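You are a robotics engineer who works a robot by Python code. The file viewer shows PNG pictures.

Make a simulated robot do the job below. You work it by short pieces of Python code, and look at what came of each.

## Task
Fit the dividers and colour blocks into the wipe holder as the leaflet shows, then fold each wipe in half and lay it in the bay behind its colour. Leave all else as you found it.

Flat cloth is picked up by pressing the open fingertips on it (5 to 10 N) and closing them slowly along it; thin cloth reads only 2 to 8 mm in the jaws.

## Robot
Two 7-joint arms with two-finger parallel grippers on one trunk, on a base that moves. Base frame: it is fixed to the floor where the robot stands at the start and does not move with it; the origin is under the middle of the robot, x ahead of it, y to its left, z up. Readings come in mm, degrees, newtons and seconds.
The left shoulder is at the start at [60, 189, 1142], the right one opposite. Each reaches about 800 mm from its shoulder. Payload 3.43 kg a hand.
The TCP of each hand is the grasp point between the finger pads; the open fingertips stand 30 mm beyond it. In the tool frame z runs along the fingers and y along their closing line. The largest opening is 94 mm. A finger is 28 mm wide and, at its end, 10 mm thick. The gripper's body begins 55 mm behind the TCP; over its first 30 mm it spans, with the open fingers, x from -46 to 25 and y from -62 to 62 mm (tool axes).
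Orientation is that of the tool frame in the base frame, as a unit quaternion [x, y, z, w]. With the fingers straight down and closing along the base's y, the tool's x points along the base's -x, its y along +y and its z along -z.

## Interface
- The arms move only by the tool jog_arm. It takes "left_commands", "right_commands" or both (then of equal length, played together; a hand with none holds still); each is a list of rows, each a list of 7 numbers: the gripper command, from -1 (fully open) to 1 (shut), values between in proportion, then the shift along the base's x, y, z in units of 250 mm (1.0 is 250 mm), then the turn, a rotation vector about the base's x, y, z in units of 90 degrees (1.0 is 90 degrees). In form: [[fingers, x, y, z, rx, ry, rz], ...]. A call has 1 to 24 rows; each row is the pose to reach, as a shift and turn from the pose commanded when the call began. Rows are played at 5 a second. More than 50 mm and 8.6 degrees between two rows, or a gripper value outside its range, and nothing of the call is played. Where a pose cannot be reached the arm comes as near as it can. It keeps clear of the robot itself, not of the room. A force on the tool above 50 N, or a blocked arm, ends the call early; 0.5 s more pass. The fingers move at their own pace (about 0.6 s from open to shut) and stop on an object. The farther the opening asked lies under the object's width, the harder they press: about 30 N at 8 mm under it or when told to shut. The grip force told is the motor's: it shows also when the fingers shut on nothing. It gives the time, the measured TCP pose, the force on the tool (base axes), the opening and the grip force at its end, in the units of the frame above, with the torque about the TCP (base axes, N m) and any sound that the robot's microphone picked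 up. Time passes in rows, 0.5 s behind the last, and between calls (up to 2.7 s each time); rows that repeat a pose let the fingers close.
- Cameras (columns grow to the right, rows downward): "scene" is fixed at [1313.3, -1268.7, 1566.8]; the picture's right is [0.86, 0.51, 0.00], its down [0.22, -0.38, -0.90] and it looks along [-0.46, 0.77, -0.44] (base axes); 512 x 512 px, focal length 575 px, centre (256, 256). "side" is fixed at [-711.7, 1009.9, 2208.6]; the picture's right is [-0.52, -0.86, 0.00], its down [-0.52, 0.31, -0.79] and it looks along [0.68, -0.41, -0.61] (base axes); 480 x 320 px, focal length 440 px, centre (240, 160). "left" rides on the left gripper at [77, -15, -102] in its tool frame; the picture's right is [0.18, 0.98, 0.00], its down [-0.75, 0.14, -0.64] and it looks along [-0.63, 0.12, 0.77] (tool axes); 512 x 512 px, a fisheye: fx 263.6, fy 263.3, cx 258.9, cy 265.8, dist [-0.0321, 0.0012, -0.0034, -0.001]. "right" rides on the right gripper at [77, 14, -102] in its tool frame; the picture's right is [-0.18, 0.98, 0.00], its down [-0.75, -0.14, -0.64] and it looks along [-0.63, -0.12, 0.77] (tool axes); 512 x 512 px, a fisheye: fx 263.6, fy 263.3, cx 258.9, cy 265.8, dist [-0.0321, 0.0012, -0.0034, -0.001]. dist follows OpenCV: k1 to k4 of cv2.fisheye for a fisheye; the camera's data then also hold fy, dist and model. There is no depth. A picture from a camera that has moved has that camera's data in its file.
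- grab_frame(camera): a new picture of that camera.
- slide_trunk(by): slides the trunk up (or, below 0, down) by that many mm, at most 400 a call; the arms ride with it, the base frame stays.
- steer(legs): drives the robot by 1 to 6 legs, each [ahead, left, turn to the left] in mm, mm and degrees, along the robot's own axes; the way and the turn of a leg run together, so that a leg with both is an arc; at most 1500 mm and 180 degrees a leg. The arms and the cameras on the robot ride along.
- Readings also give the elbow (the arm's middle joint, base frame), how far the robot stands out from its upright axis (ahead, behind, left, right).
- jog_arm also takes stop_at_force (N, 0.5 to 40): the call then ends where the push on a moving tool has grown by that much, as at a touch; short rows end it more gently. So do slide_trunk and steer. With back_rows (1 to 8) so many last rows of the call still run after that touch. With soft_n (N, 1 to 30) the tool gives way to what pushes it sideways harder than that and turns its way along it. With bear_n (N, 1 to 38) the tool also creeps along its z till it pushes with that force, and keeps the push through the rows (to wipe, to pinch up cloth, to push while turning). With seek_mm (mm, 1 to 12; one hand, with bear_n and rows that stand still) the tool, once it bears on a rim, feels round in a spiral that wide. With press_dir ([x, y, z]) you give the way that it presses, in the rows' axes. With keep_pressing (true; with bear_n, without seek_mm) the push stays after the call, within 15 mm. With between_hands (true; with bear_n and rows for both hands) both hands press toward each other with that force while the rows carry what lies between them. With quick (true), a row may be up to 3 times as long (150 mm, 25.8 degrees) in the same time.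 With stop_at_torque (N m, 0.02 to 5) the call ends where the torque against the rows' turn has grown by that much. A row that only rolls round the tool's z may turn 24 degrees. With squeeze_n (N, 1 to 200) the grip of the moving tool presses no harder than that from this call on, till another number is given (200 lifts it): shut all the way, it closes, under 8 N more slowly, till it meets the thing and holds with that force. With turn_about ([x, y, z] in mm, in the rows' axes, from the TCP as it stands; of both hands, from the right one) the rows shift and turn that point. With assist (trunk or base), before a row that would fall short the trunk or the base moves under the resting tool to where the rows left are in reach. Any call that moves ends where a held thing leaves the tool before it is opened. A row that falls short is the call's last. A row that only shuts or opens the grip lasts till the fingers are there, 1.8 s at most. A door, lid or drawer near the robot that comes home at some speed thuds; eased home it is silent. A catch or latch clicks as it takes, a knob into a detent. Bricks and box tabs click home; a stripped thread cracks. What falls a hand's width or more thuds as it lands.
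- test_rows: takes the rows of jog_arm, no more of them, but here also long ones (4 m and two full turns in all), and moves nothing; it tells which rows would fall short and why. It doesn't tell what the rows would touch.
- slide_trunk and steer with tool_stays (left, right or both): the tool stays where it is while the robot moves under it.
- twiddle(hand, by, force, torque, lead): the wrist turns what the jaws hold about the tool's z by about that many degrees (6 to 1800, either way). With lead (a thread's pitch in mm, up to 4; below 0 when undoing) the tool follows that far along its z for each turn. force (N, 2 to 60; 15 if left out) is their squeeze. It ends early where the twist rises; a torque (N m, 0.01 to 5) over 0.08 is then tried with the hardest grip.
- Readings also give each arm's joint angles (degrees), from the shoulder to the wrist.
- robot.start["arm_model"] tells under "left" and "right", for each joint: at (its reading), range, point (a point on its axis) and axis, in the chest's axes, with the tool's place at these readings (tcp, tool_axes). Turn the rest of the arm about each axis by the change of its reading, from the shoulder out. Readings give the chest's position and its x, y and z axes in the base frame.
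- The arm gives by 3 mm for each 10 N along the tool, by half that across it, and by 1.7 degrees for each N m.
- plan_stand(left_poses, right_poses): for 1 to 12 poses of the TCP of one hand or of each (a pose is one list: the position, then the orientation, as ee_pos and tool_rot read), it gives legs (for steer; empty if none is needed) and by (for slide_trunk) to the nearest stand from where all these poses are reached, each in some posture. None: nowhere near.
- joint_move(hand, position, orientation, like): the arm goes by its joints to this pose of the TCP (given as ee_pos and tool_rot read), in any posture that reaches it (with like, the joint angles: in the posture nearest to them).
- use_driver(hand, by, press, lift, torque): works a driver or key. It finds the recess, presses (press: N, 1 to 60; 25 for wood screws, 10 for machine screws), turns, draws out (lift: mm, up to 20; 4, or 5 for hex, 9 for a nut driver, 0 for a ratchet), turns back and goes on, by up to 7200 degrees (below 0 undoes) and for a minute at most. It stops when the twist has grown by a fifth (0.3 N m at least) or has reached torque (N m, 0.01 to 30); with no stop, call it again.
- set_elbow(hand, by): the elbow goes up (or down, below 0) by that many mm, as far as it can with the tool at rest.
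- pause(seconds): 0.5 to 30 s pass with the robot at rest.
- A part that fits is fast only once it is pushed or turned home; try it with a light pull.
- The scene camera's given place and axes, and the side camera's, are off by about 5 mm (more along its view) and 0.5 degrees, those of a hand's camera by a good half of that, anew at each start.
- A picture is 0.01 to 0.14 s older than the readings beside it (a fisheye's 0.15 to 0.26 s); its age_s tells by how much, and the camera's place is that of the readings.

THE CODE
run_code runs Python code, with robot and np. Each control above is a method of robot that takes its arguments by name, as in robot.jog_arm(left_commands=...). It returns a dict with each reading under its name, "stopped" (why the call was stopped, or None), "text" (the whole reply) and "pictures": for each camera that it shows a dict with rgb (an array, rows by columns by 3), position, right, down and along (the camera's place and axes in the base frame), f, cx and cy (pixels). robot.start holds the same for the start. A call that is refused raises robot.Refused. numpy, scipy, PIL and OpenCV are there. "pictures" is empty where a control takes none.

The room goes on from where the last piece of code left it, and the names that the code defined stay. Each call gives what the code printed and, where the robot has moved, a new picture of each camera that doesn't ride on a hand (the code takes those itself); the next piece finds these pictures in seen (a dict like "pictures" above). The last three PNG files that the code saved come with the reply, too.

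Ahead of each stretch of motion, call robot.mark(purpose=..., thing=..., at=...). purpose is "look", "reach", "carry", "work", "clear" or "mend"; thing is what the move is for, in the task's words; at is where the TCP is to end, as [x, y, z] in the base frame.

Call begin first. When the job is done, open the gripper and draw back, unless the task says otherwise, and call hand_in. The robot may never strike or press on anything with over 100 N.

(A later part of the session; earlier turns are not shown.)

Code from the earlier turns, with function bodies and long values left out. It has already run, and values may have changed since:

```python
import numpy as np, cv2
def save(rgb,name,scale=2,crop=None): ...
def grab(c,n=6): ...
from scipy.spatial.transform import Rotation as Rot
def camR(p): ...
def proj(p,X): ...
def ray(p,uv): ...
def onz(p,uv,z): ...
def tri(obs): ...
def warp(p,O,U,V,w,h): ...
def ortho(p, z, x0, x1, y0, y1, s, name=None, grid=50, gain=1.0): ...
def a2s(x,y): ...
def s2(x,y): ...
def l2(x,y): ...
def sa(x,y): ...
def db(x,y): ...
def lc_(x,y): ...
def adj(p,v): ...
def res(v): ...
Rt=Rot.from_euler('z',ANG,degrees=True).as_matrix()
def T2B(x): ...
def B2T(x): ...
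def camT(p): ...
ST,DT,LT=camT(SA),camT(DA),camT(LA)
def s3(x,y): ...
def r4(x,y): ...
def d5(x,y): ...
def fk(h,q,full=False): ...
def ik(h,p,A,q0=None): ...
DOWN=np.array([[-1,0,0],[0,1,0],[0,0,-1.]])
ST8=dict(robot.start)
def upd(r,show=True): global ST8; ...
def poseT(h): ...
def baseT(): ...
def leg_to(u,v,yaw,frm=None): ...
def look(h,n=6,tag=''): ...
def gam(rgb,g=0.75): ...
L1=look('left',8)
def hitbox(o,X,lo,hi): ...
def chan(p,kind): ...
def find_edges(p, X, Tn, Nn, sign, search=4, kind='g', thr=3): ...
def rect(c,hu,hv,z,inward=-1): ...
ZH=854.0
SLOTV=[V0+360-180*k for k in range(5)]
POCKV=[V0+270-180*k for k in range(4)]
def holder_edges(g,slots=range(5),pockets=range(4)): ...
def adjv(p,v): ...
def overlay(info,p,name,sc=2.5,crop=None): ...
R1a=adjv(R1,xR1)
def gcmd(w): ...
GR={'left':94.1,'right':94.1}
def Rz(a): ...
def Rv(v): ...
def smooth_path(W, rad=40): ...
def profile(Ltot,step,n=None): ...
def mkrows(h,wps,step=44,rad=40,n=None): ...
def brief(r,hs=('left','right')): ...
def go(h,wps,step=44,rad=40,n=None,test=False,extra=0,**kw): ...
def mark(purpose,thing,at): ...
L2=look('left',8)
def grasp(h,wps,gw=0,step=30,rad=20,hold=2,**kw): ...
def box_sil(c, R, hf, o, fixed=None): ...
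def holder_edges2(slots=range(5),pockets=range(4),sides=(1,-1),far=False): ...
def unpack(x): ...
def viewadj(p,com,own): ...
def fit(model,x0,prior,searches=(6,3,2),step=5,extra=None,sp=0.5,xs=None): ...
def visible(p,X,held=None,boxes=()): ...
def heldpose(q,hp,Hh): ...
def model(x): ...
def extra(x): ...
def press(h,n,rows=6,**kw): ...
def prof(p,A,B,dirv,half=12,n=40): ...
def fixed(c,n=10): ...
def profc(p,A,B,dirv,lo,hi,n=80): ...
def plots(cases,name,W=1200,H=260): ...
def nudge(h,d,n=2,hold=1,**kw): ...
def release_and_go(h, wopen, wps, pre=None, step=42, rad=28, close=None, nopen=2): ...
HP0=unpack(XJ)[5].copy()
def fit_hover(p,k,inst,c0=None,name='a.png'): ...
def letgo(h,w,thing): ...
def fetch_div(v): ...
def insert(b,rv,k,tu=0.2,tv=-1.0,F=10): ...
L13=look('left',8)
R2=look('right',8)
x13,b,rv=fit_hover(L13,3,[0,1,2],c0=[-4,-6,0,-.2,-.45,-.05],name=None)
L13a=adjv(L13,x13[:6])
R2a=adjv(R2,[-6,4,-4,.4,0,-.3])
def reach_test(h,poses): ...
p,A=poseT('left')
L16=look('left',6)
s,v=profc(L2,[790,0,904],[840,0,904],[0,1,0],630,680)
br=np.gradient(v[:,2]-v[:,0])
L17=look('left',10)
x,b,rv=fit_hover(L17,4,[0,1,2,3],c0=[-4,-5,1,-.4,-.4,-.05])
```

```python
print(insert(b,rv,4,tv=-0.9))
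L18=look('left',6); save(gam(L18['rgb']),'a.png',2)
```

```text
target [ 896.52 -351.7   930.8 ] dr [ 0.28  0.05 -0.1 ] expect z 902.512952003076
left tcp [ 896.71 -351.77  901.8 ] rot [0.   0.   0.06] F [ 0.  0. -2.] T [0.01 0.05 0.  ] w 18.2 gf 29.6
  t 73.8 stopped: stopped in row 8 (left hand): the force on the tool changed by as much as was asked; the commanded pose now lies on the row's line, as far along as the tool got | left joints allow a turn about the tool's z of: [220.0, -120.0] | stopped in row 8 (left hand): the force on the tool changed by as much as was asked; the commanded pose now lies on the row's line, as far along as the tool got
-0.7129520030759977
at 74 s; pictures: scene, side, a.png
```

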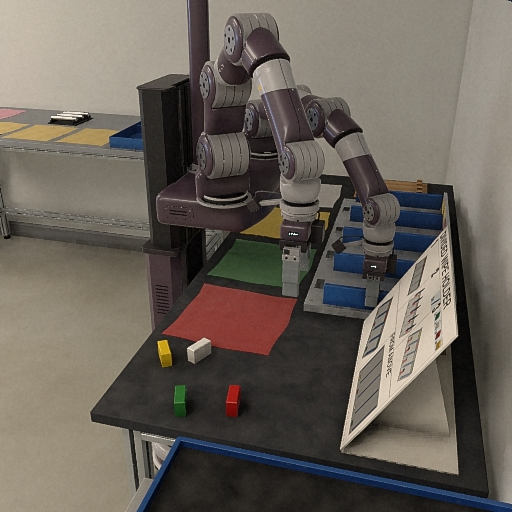

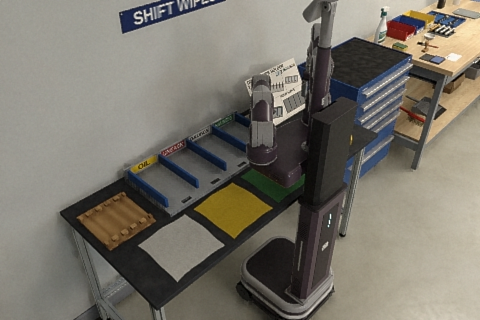

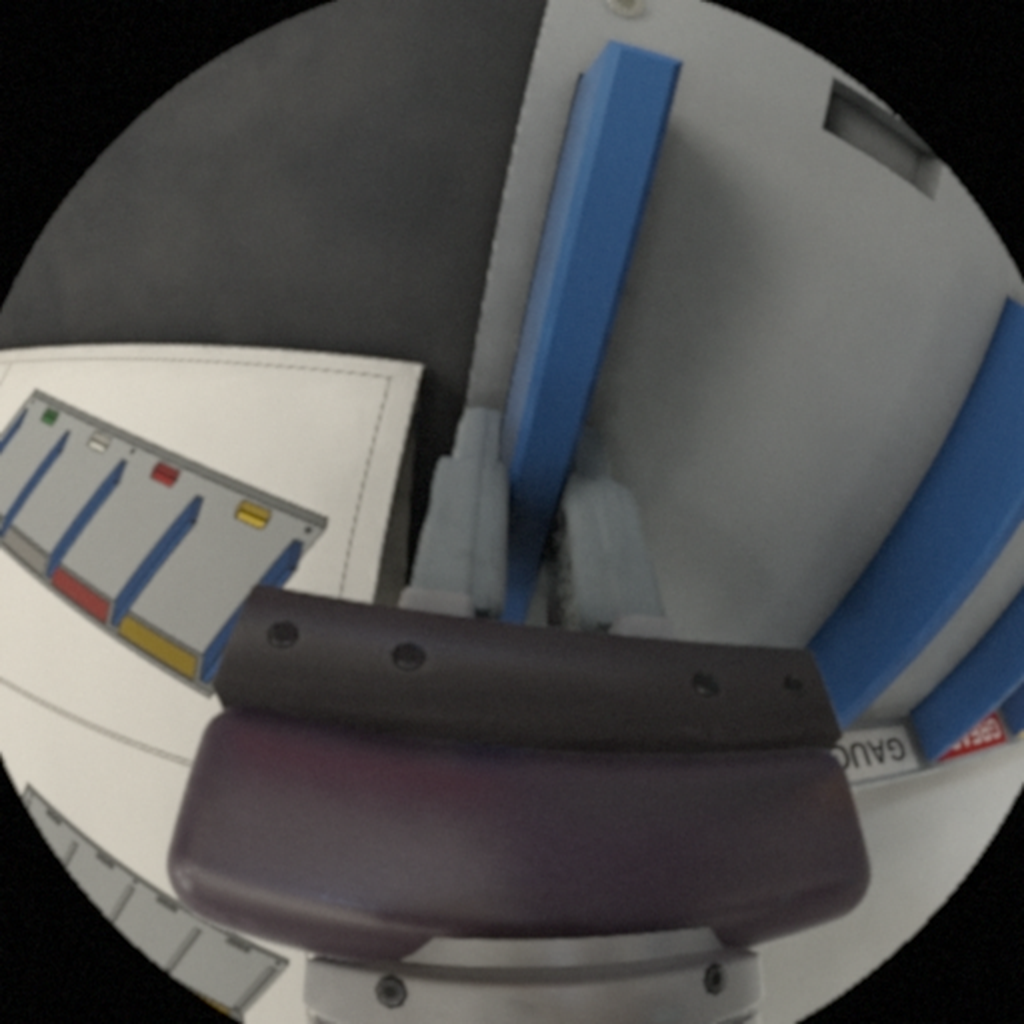

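```python
def sc10(x,y): return (145+x/10-.5,325+y/10-.5)
tops={'yellow':[(122,162),(225,148),(258,287),(160,303)],'white':[(420,235),(595,124),(660,160),(488,266)],'green':[(303,606),(405,598),(398,777),(293,777)],'red':[(848,598),(950,602),(918,777),(812,772)]}
B0=[]
for k,c in tops.items():
    Q=np.array([onz(ST,sc10(*q),868) for q in c]); d=(Q[3]+Q[2]-Q[0]-Q[1])/2; e=(Q[1]+Q[2]-Q[0]-Q[3])/2
    if np.linalg.norm(e)>np.linalg.norm(d): d,e=e,d
    yaw=np.degrees(np.arctan2(-d[0],d[1])); yaw=(yaw+90)%180-90
    print(k,Q.mean(0),np.linalg.norm(d).round(1),np.linalg.norm(e).round(1),round(yaw,1)); B0+=[*Q.mean(0)[:2],yaw]
BN=list(tops); kk={}
for p in (R2,): chan(p,'g')
def model(x):
    E=[]; dims=x[12:15]
    cs=[adj(ST,x[15:21]),adjv(R2,x[21:27]),R1a]
    q=cs[1]; E+=[(q,A,B,N,s,'g',lambda X,q=q:visible(q,X)&(X[:,0]<950)) for A,B,N,s in holder_edges2(slots=(3,4),pockets=(3,),sides=())]
    for i,q in enumerate(cs):
        for j in range(4):
            es=box_sil([x[3*j],x[3*j+1],836+dims[2]/2],Rz(x[3*j+2]),dims/2,q['position'],kk.get((i,j))); kk[(i,j)]=[e[0] for e in es]
            for key,A,B,N in es: E.append((q,A,B,N,0,'rgb',lambda X,q=q:visible(q,X)))
    return E
x0=np.r_[B0,20,50,32,np.zeros(6),-6,4,-4,.4,0,-.3]
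x,info=fit(model,x0,[5,5,5]*4+[3,3,3]+[2,2,1,.1,.1,.1]+[3,3,3,.4,.4,.4],(5,3,2),step=2.5)
print(x[:12].reshape(4,3),x[12:15],x[15:21],x[21:27],info['med'])
BLK={k:x[3*j:3*j+3].copy() for j,k in enumerate(BN)}; BD=x[12:15].copy(); xR2=x[21:27].copy()
overlay(info,R2,'a.png',5,(60,0,260,160)); overlay(info,ST,'b.png',9,(145,325,255,430))
```

```text
yellow [ 497.74 -651.68  868.  ] 52.4 20.9 31.4
white [ 564.84 -622.74  868.  ] 51.6 19.4 -24.5
green [ 585.59 -781.63  868.  ] 49.9 19.1 20.1
red [ 680.75 -755.04  868.  ] 49.9 19.4 9.9
[[ 495.43 -650.08   33.17]
 [ 562.27 -621.5   -24.94]
 [ 583.33 -781.35   19.97]
 [ 677.83 -754.51    8.43]] [19.67 50.2  31.99] [-3.87  4.05 -0.83 -0.08  0.01 -0.04] [-3.98  9.66 -4.01  0.29  0.2  -0.24] 0.10658573060661128
at 74 s; pictures: a.png, b.png
```

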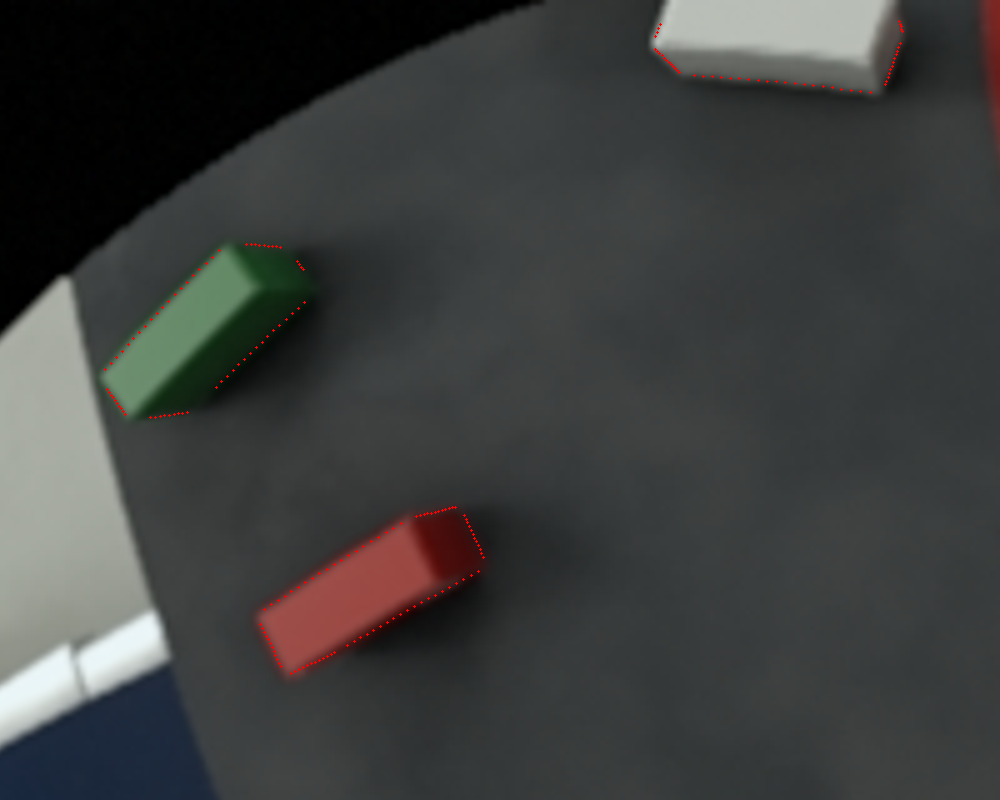

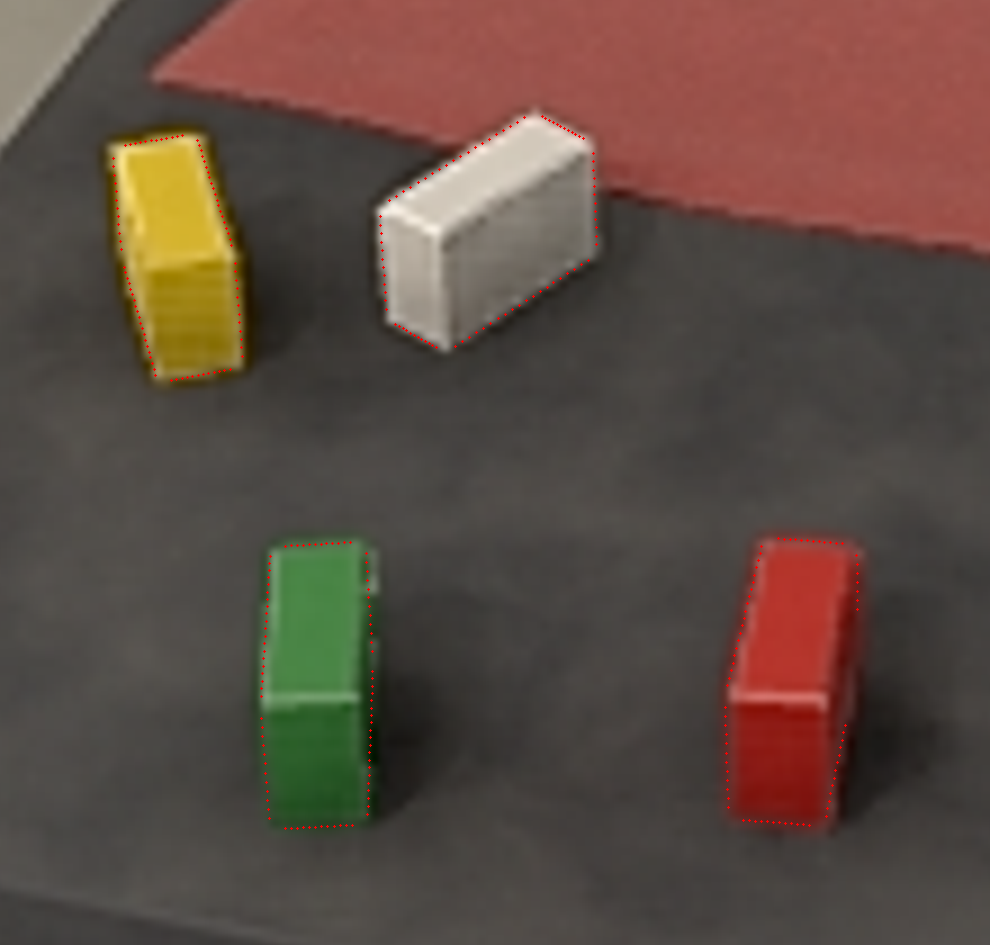

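```python
def in_tool(p,uv,z=30):
    d=ray(p,uv)@p['A']; o=(p['position']-p['tcp'])@p['A']; return o+d*(z-o[2])/d[2]
print(in_tool(R2,lc_(416,561)),in_tool(R2,lc_(821,492)))
print(in_tool(L1,lc_(462,491)),in_tool(L1,lc_(858,560)))
print(in_tool(L2,lc_(594,508)),in_tool(L2,lc_(738,535)))
a=gam(R2['rgb'])[180:340,80:200]; b=gam(R2['rgb'])[180:340,310:430]
save(np.hstack([a,b]),'a.png',6)
def both(wl,wr,step=44,rad=40,test=False,tail=None,**kw):
    n=max(len(mkrows('left',wl,step,rad)[0]),len(mkrows('right',wr,step,rad)[0]))
    rl,gl=mkrows('left',wl,step,rad,n); rr,gr=mkrows('right',wr,step,rad,n)
    if test: return n,robot.test_rows(left_commands=rl,right_commands=rr)['text']
    r=upd(robot.jog_arm(left_commands=rl,right_commands=rr,**kw),False); GR['left']=gl; GR['right']=gr; brief(r); return r
g=BLK['green']; OFFR=np.array([4,-8,4.])
wl=[([893,-350,985],DOWN,33),([850,0,1030],DOWN,50),([680,400,1050],DOWN,60)]
wr=[([g[0]+4,g[1]-8,990],Rz(g[2])@DOWN,72),([g[0]+4,g[1]-8,930],Rz(g[2])@DOWN,70)]
print(both(wl,wr,step=48,test=True))
```

```text
[ 12.56 -55.    30.  ] [12.37 41.14 30.  ]
[ 11.4  -44.06  30.  ] [10.73 49.5  30.  ]
[ 11.84 -14.02  30.  ] [11.18 19.11 30.  ]
(20, 'every row is in reach')
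at 74 s; pictures: scene, side, a.png
```

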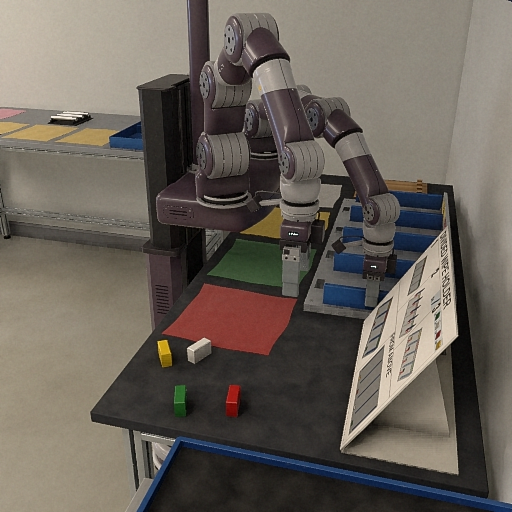

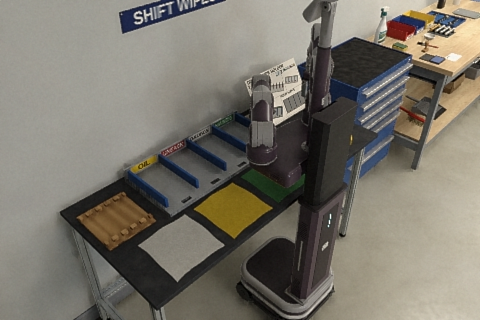

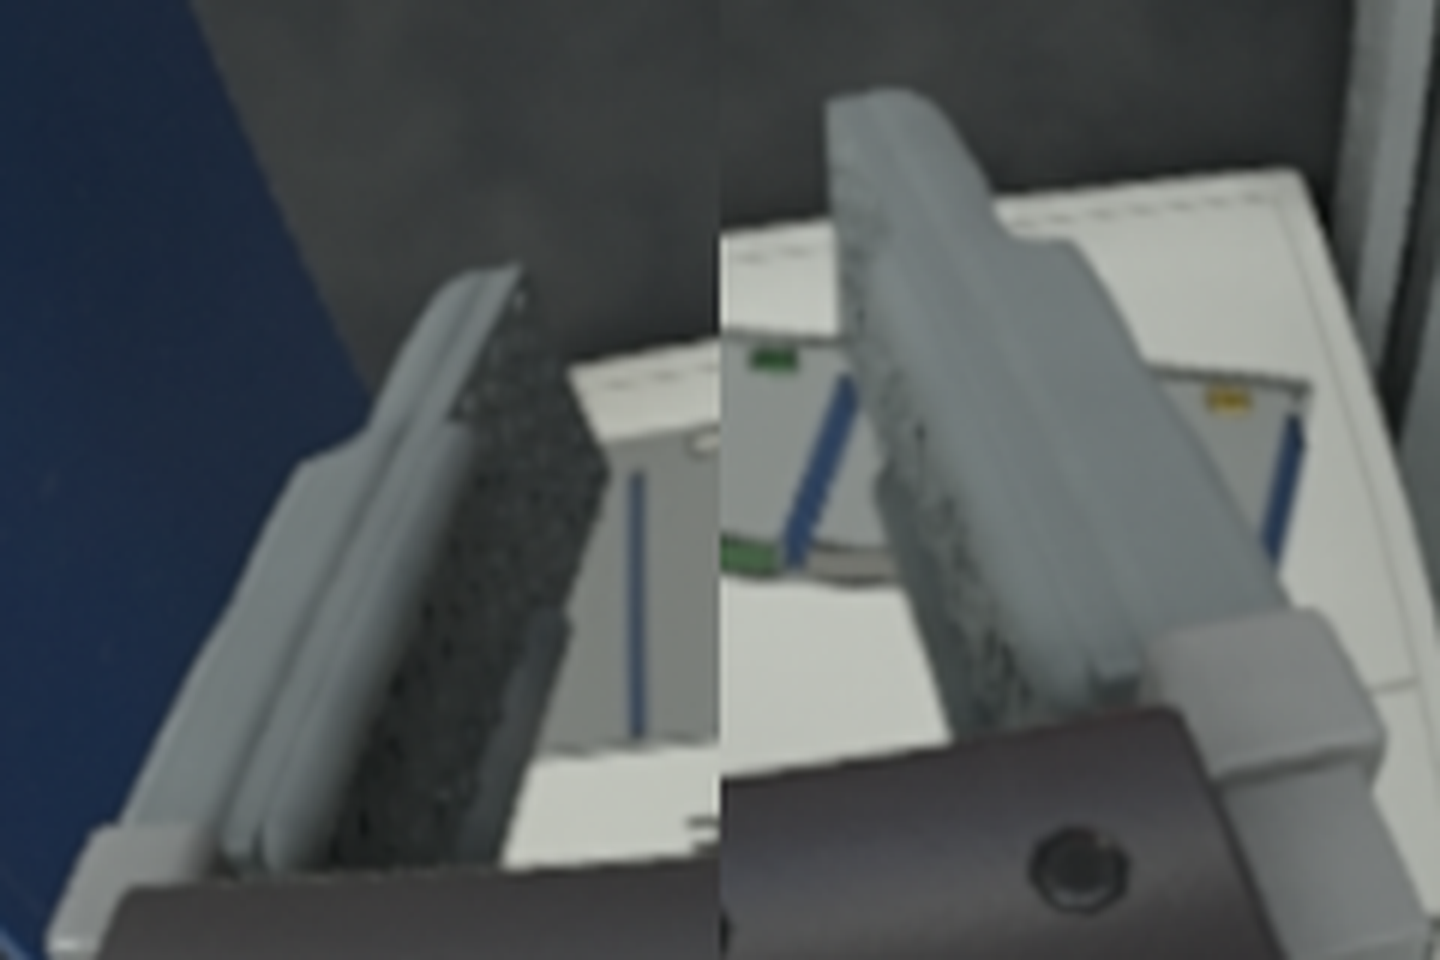

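```python
letgo('left',33,'divider')
wr=[([g[0]+4,g[1]-3,985],Rz(g[2])@DOWN,72),([g[0]+4,g[1]-3,920],Rz(g[2])@DOWN,70)]
mark('reach','green colour block',wr[-1][0])
both(wl,wr,step=48)
R3=look('right',8); save(gam(R3['rgb']),'a.png',2.5)
L19=look('left',6); save(gam(L19['rgb']),'b.png',2)
```

```text
left tcp [ 896.48 -352.23  901.8 ] rot [ 0.11 -0.01  0.06] F [-0.03 -0.1   0.2 ] T [ 0.02 -0.01  0.  ] w 33.2 gf 0.0
  t 74.1 stopped: None | left joints allow a turn about the tool's z of: [220.0, -120.0]
left tcp [ 679.85  401.   1050.4 ] rot [0.01 0.11 0.06] F [0.22 0.04 0.1 ] T [-0.    0.03  0.  ] w 58.4 gf 0.2
right tcp [ 585.87 -783.53  920.5 ] rot [-0.11  0.02 20.02] F [ 0.07 -0.12 -0.2 ] T [0.01 0.02 0.  ] w 70.0 gf 0.0
  t 79.3 stopped: None | left joints allow a turn about the tool's z of: [100.0, -240.0] | right joints allow a turn about the tool's z of: [270.0, -70.0]
at 79 s; pictures: scene, side, a.png, b.png
```

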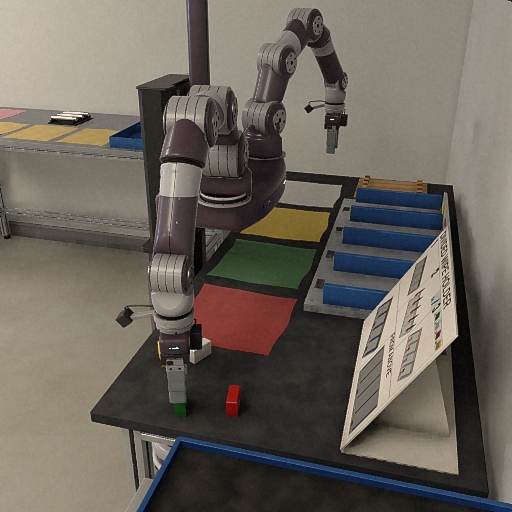

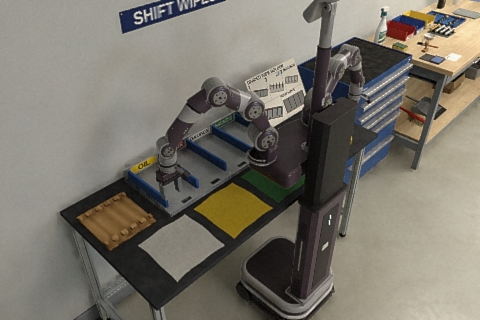

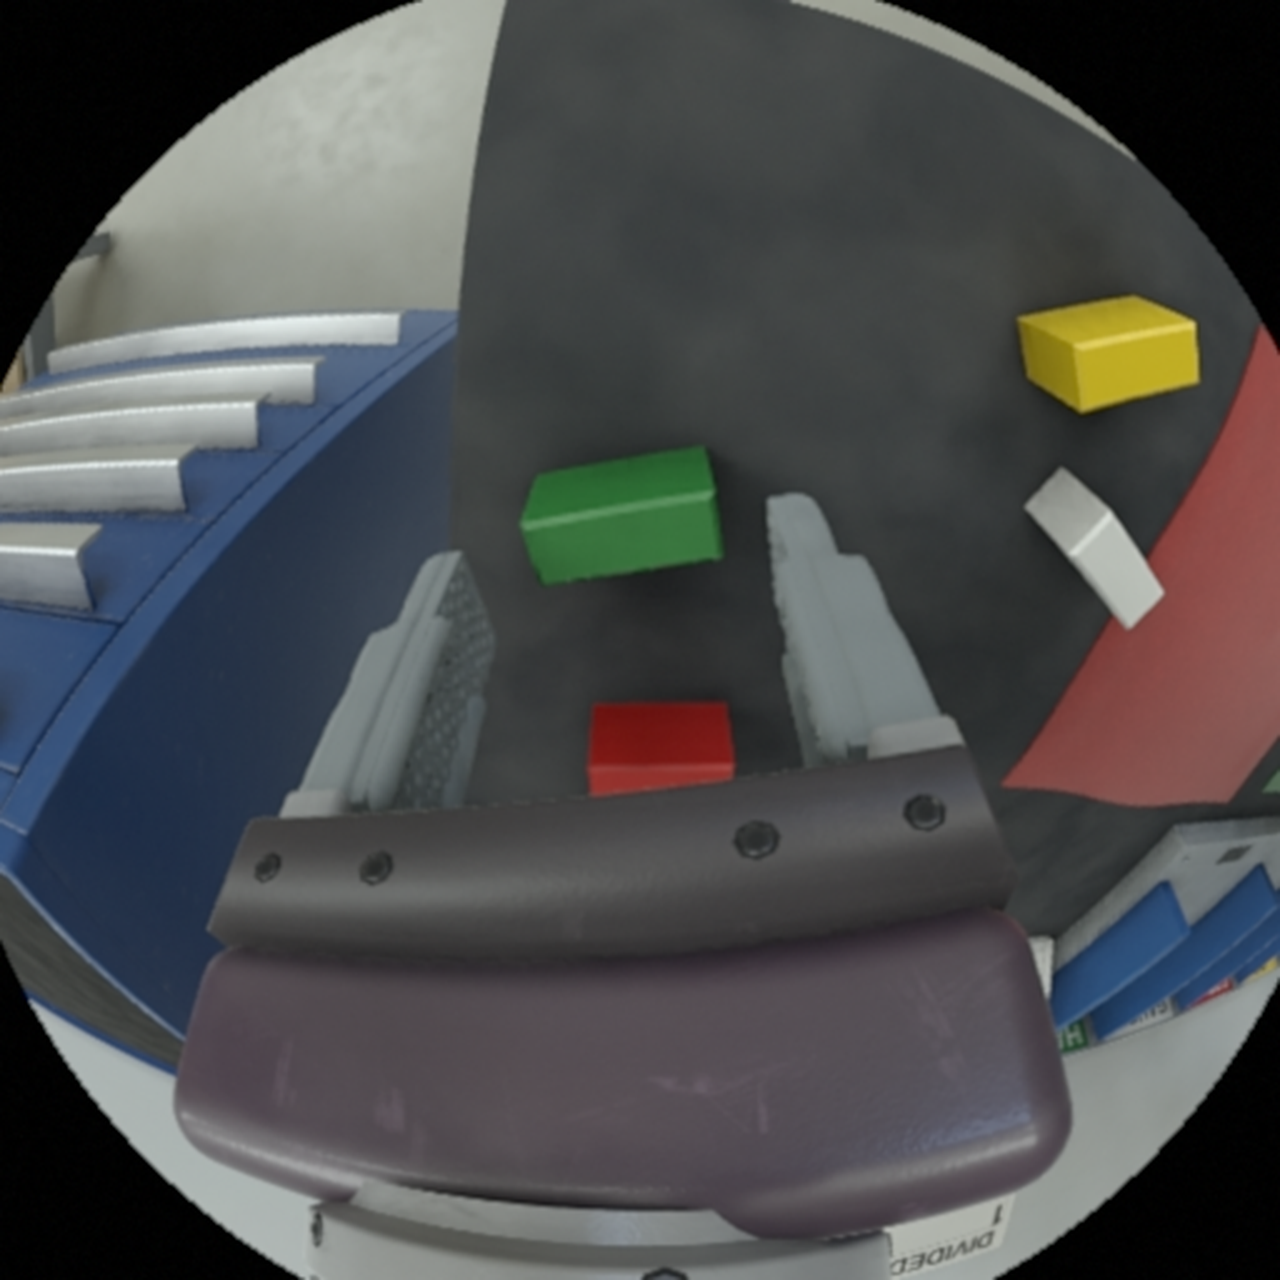

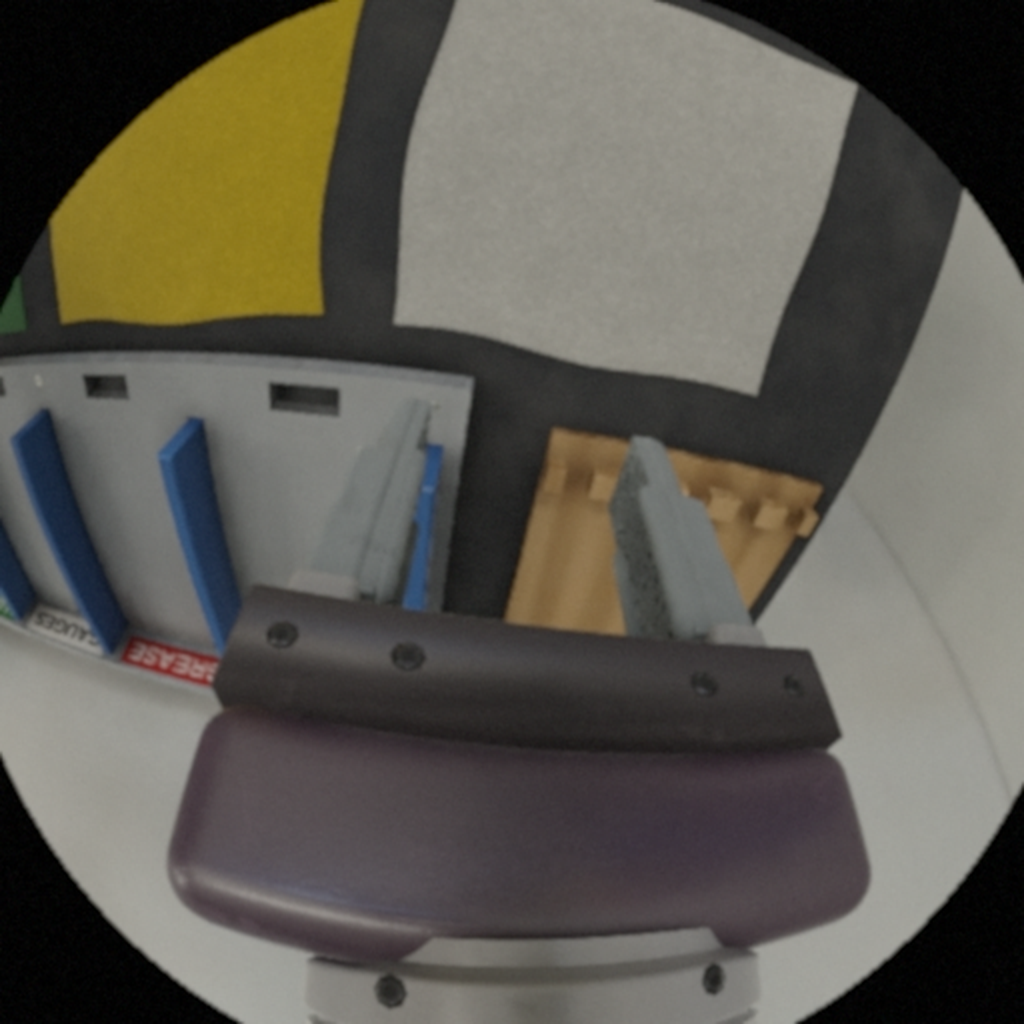

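```python
MOUNT={'right':np.array([-0.5,6.8,2.7]),'left':np.array([0.6,-2.6,0.])}
def mfix(p):
    q=dict(p); q['position']=p['position']+p['A']@MOUNT[p['h']]; q['my']=0; return q
def colch(p,c):
    r=p['rgb']; R_,G_,B_=r[...,0],r[...,1],r[...,2]
    p['_'+c]={'green':G_-(R_+B_)/2,'red':R_-(G_+B_)/2,'yellow':(R_+G_)/2-B_,'white':(G_+B_)/2}[c]
def fit_table_blocks(p,cols,name='a.png',adj0=(-3,3,-1,.3,.1,-.25)):
    p=mfix(p); kk={}
    for c in cols: colch(p,c)
    def model(x):
        q=adjv(p,x[:6]); E=[]
        for j,c in enumerate(cols):
            b=x[6+3*j:9+3*j]
            es=box_sil([b[0],b[1],852],Rz(b[2]),np.array([19.6,49.6,31.8])/2,q['position'],kk.get(j)); kk[j]=[e[0] for e in es]
            for key,A,B,N in es: E.append((q,A,B,N,-1,c,lambda X,q=q:visible(q,X)))
        return E
    x0=np.r_[adj0,np.concatenate([BLK[c] for c in cols])]
    x,info=fit(model,x0,[3,3,2,.3,.3,.3]+[1,1,1.5]*len(cols),(8,4,2),step=2.5)
    q=adjv(p,x[:6]); print('adj',x[:6],'tcp off',q['tcp']-p['tcp'],x[6:].reshape(-1,3),info['n'],round(info['med'],2))
    if name: overlay(info,p,name)
    return x,q['tcp']-p['tcp']
x,offR=fit_table_blocks(R3,BN)
for j,c in enumerate(BN): BLK[c]=x[6+3*j:9+3*j].copy()
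yawR=x[5]
```

```text
adj [-3.15  2.4  -3.04  0.21  0.33 -0.28] tcp off [-3.7   2.37 -3.48] [[ 496.54 -650.8    32.75]
 [ 562.14 -622.23  -25.23]
 [ 583.46 -780.27   19.17]
 [ 676.74 -754.07    9.42]] 311 0.11
at 79 s; pictures: a.png
```

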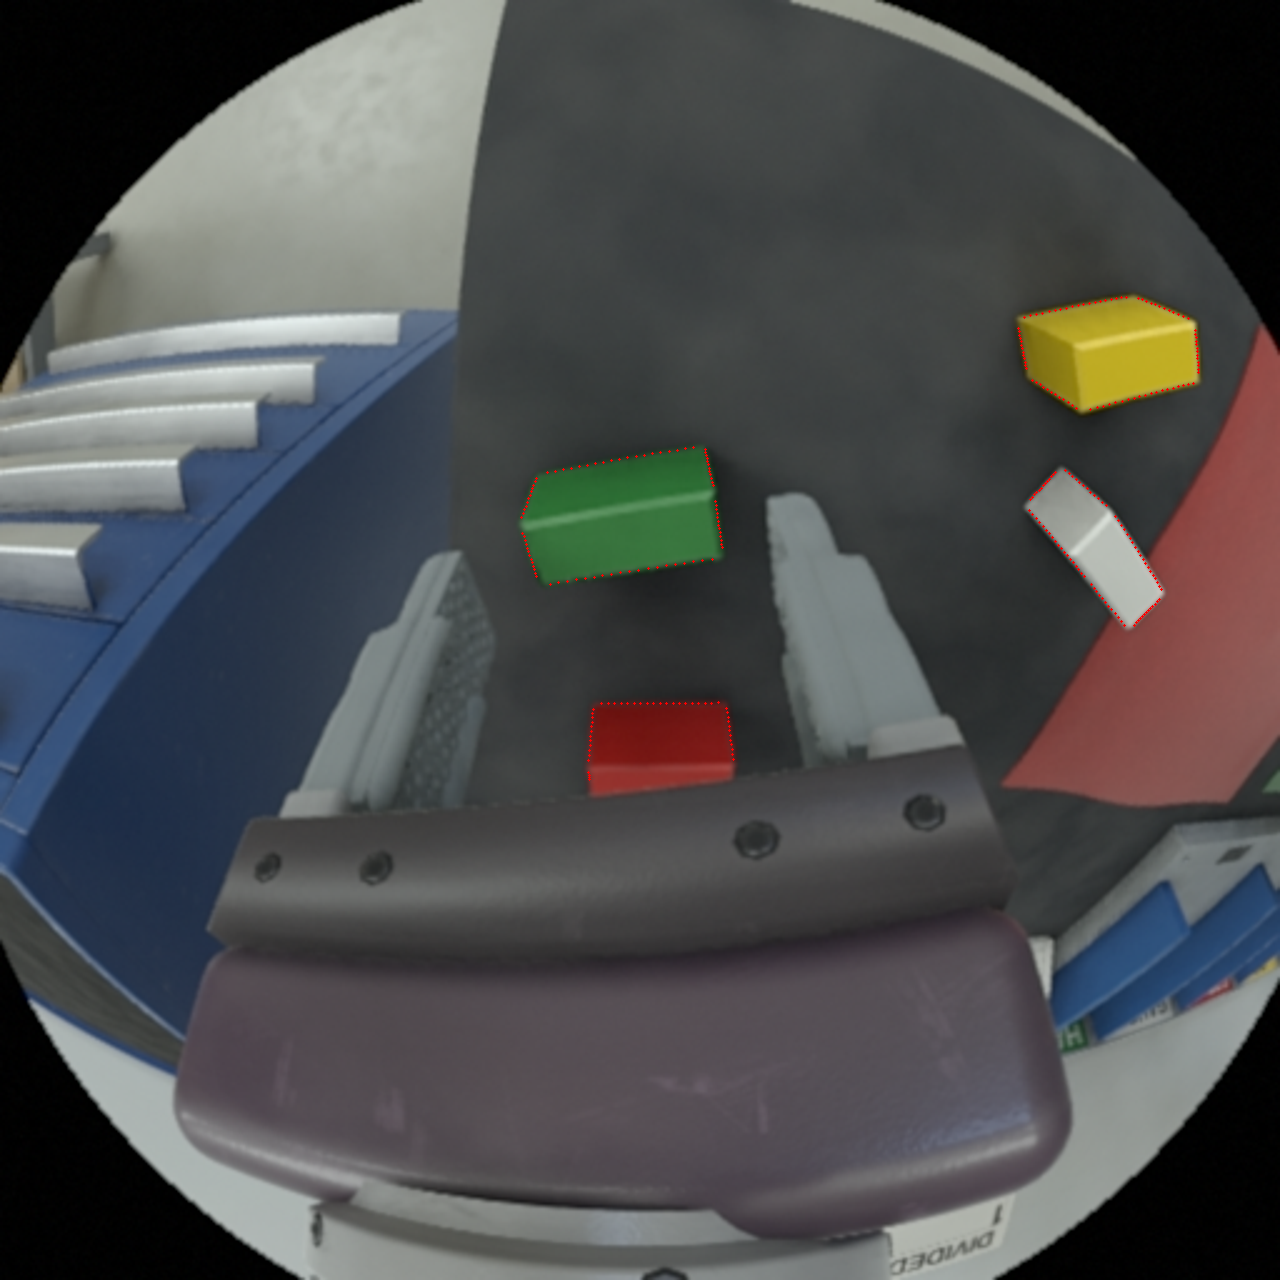

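```python
def block_target(c,off): 
    b=BLK[c]; return np.array([b[0],b[1],882.])-off, Rz(b[2]+0.25)@DOWN
t,A=block_target('green',offR)
mark('reach','green colour block',t)
grasp('right',[(t,A,70)],step=20)
assert 46<ST8['right_gripper_width']<56
pk=np.array([759.1,POCKV[3],912])-offR
mark('carry','green colour block',pk)
go('right',[(t+[0,0,60],None,0),(pk+[-3,0,35],Rz(.25)@DOWN,0),(pk,None,0)],step=44,rad=30)
R4=look('right',10); save(gam(R4['rgb']),'a.png',2.5)
```

```text
right tcp [ 587.42 -782.39  885.9 ] rot [ 0.11 -0.02 19.44] F [ 0.34 -1.44  1.6 ] T [ 0.02 -0.01  0.  ] w 49.0 gf 29.9
  t 81.1 stopped: None | right joints allow a turn about the tool's z of: [270.0, -70.0]
right tcp [ 715.25 -400.36  949.5 ] rot [-0.03 -0.23  5.28] F [-0.1  -0.39 -0.3 ] T [ 0.02 -0.03 -0.01] w 49.0 gf 30.0
  t 84.1 stopped: None | right hand out of reach, approached as far as the arm can: row 12 (row 12: the arm would meet the robot's body; short by 36.0 mm and 1.0 degrees) | right joints allow a turn about the tool's z of: [0.0, -310.0]
at 84 s; pictures: scene, side, a.png
```

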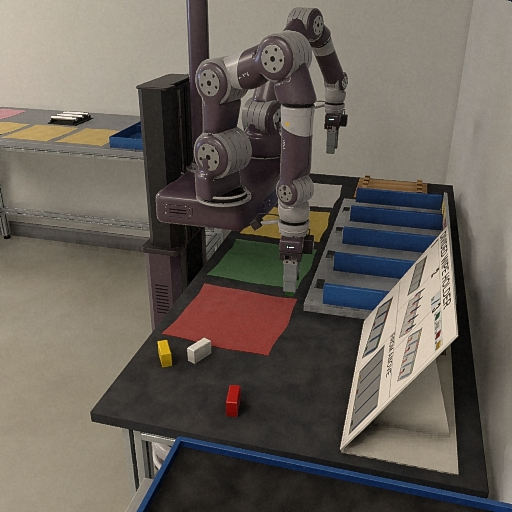

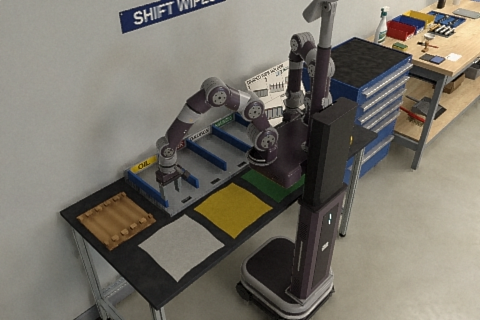

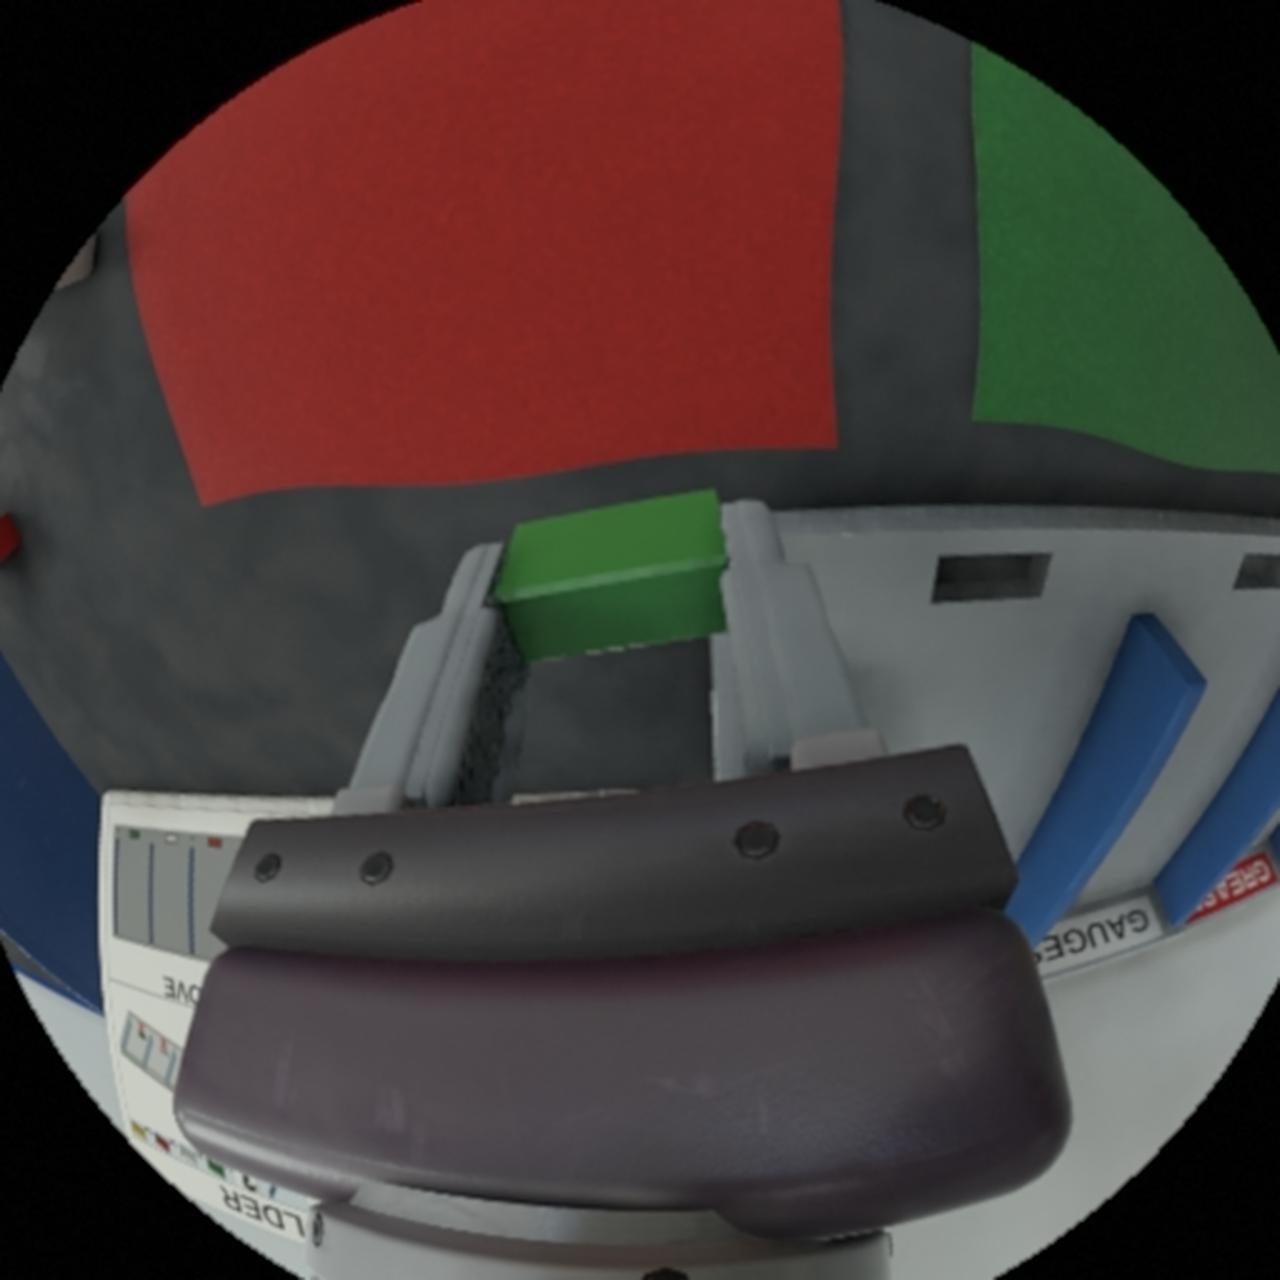

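```python
A0=Rz(.25)@DOWN
print(go('right',[(pk+[0,-50,35],A0,0),(pk+[0,0,25],A0,0),(pk,None,0)],step=44,rad=30,test=True))
for k in (3,2,1):
    q=np.array([759.1,POCKV[k],912])-offR
    print(k,reach_test('right',[([765,-350,950],A0),(q+[0,0,35],A0),(q,A0),(q-[0,0,26],A0)]))
```

```text
right hand would fall short: row 1, 2, 3, 4, 5, 6 (row 1: the arm would meet the robot's body; short by 18.0 mm and 1.0 degrees; another posture of the arm reaches the last pose; with assist the robot looks for a place from which the rows are in reach)
3 right hand would fall short: row 1, 2, 3, 4 (row 1: the arm would meet the robot's body; short by 71.0 mm and 6.0 degrees; another posture of the arm reaches the last pose; with assist the robot looks for a place from which the rows are in reach)
2 right hand would fall short: row 1, 2, 3, 4 (row 1: the arm would meet the robot's body; short by 71.0 mm and 6.0 degrees; another posture of the arm reaches the last pose; with assist the robot looks for a place from which the rows are in reach)
1 right hand would fall short: row 1, 2, 3, 4 (row 1: the arm would meet the robot's body; short by 71.0 mm and 6.0 degrees; another posture of the arm reaches the last pose; with assist the robot looks for a place from which the rows are in reach)
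at 84 s; pictures: scene, side
```

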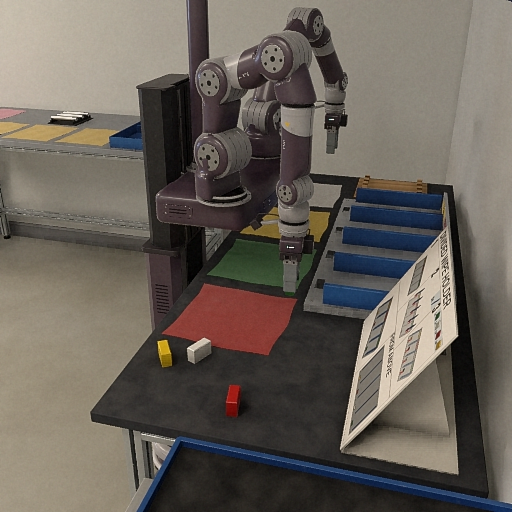

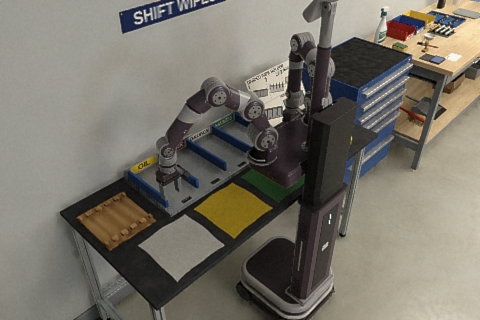

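```python
p,A=poseT('right'); print(ST8['right_joint angles'],ST8['chest position'],baseT())
for d in ([20,0,0],[50,0,0],[0,-20,0],[0,20,0],[0,0,20],[0,0,-20],[40,-10,0],[30,0,-20]):
    print(d,reach_test('right',[(p+d,A)]))
print(robot.plan_stand(right_poses=[[*map(float,T2B(np.array([759.1,POCKV[k],z])-offR)),*map(float,Rot.from_matrix(Rt@A0).as_quat())] for k in (3,2,1) for z in(886,945)])['text'])
```

```text
[17.8, 1.6, 54.9, 123.2, 8.6, 0.0, -31.5] [495.4, -25.5, 1207.6] [ 472.03 -153.6     0.3 ]
[20, 0, 0] every row is in reach
[50, 0, 0] every row is in reach
[0, -20, 0] every row is in reach
[0, 20, 0] right hand would fall short: row 1 (row 1: the arm would meet the robot's body; short by 20.0 mm and 0.0 degrees; the last pose is in reach with the trunk moved by -100.0 mm; with assist the robot looks for a place from which the rows are in reach)
[0, 0, 20] every row is in reach
[0, 0, -20] every row is in reach
[40, -10, 0] every row is in reach
[30, 0, -20] every row is in reach
legs: [[0.0, 75.0, 0.0]]
by: 0.0
at 84 s; pictures: scene, side
```

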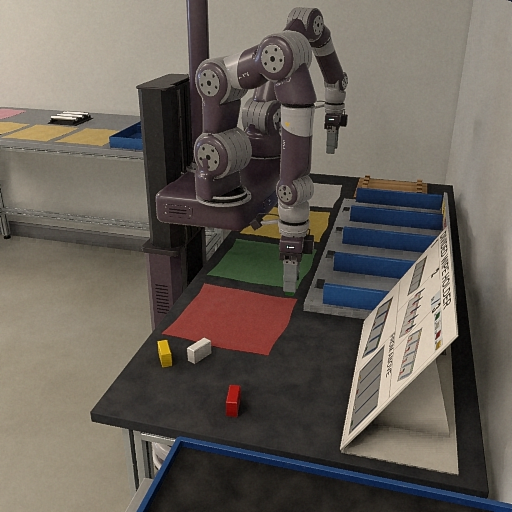

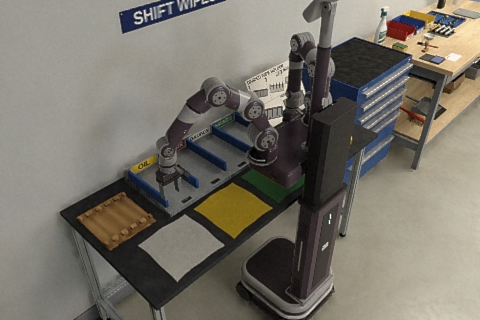

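```python
for k in (3,2,1):
    q=np.array([759.1,POCKV[k],912])-offR
    print(k,reach_test('right',[([745,-402,950],A),([763,-400,950],A0),([763,-360,950],A0),([763,-320,950],A0),(q+[0,0,35],A0),(q,A0),(q-[0,0,26],A0)]))
```

```text
3 every row is in reach
2 every row is in reach
1 every row is in reach
at 84 s; pictures: scene, side
```

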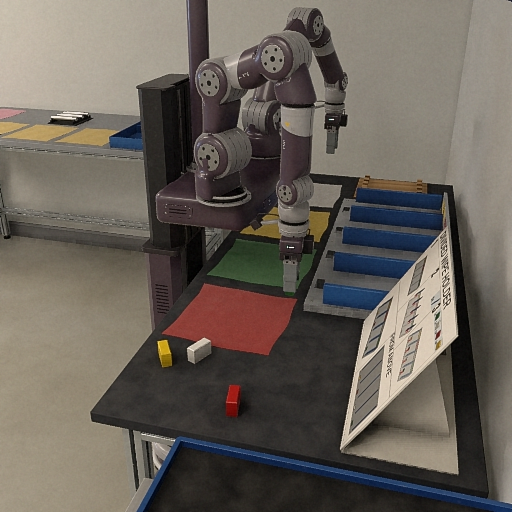

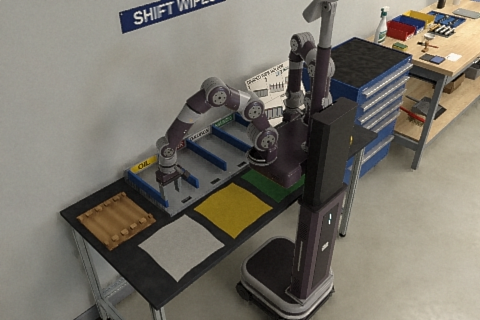

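```python
def fit_block_hover(p,c,k,name='a.png',adj0=(-3.5,2.5,-2.5,.25,.2,-.25)):
    p=mfix(p); kk={}; colch(p,c); chan(p,'g')
    hf=np.array([19.6,49.6,31.8])/2
    bx=[([780,SLOTV[j]-8.5,840],[1068,SLOTV[j]+8.5,906]) for j in range(5)]
    hb=([-11.5,-26.5,12],[11.5,26.5,47.5])
    def model(x):
        q=adjv(p,x[:6]); E=[]; vis=lambda X,q=q:visible(q,X,hb,bx)
        for j in range(4):
            if j in FILLED: continue
            for A,B,N in rect((759.1,POCKV[j]),10.5,25.5,ZH): E.append((q,A,B,N,1,'g',vis))
        E.append((q,np.array([x[12],POCKV[k]+200,836.]).clip(-376,None),np.array([x[12],max(POCKV[k]-200,-370),836.]),np.array([1.,0,0]),1,'g',vis))
        for j in range(5):
            sg=np.sign(p['position'][1]-SLOTV[j])
            if abs(SLOTV[j]-POCKV[k])<300:
                chan(p,'r'); v2=lambda X,q=q,j=j:visible(q,X,hb,[b for i,b in enumerate(bx) if i!=j])
                E.append((q,np.array([783,SLOTV[j]+sg*7.1,ZH]),np.array([1060,SLOTV[j]+sg*7.1,ZH]),np.array([0,sg,0.]),1,'r',v2))
        Rd=q['A']@DOWN@Rv(x[9:12]); cc=q['tcp']+q['A']@DOWN@x[6:9]
        es=box_sil(cc,Rd,hf,q['position'],kk.get('h')); kk['h']=[e[0] for e in es]
        for key,A,B,N in es:
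            if key[0]==1: E.append((q,A,B,N,-1,c,lambda X,q=q:(abs((X-cc)@Rd[:,1])<21)))
            elif key[0]==2: E.append((q,A,B,N,-1,c,lambda X,q=q:((X-cc)@Rd[:,2]<-4)))
        return E
    x0=np.r_[adj0,0,0,-30,0,0,0,736.7]
    x,info=fit(model,x0,[3,3,2,.4,.4,.4,2,1,1,.4,.4,.5,.5],(6,3,2),step=2.5)
    q=adjv(p,x[:6]); Rd=q['A']@DOWN@Rv(x[9:12]); cc=q['tcp']+q['A']@DOWN@x[6:9]; b=cc-Rd@[0,0,16]; rv=np.degrees(Rot.from_matrix(Rd).as_rotvec())
    print('cam',x[:6],'held',x[6:12],x[12].round(1),info['n'],round(info['med'],2)); print('bottom',b,'off',b[:2]-[759.1,POCKV[k]],'rot',rv)
    if name: overlay(info,p,name)
    return x,b,rv
FILLED=[]
p,A=poseT('right')
wp=[([763,-402,958],A0,0),(pk+[0,0,42],A0,0),(pk,None,0)]
t=go('right',wp,step=40,rad=24,test=True); print(t)
if t.startswith('every'):
    mark('carry','green colour block',pk); go('right',wp,step=40,rad=24)
    R5=look('right',10); x,b,rv=fit_block_hover(R5,'green',3)
```

```text
right hand would fall short: row 1, 2, 3, 4, 5, 6, 7 (row 1: the arm would meet the robot's body; short by 15.0 mm and 2.0 degrees; another posture of the arm reaches the last pose; with assist the robot looks for a place from which the rows are in reach)
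at 84 s; pictures: scene, side
```

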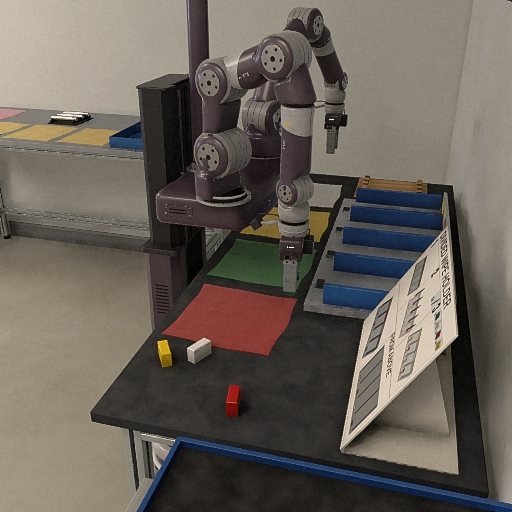

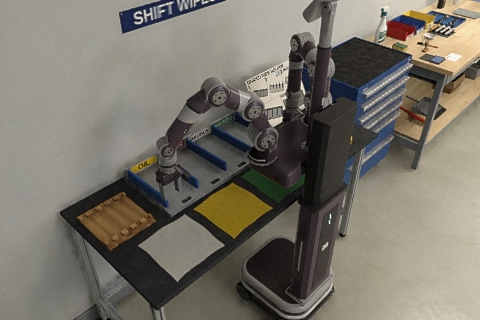

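```python
wp=[([763,-404,956],A,0),(pk+[0,0,42],A0,0),(pk,None,0)]
t=go('right',wp,step=40,rad=20,test=True); print(t)
if t.startswith('every'):
    mark('carry','green colour block',pk); go('right',wp,step=40,rad=20)
    R5=look('right',10); x,b,rv=fit_block_hover(R5,'green',3)
```

```text
every row is in reach
right tcp [ 763.71 -268.2   915.3 ] rot [-0.07  0.36  0.06] F [-0.15 -0.17 -0.5 ] T [ 0.01 -0.02  0.  ] w 49.0 gf 30.2
  t 86.0 stopped: None | right joints allow a turn about the tool's z of: [310.0, -350.0]
cam [-4.16 -0.08 -4.02  0.42  0.31 -0.17] held [  0.49   0.21 -31.31  -0.08  -0.3    0.03] 738.1 334 0.08
bottom [ 758.99 -267.3   863.4 ] off [-0.11 -1.3 ] rot [ 0.27  0.36 -0.08]
at 86 s; pictures: scene, side, a.png
```

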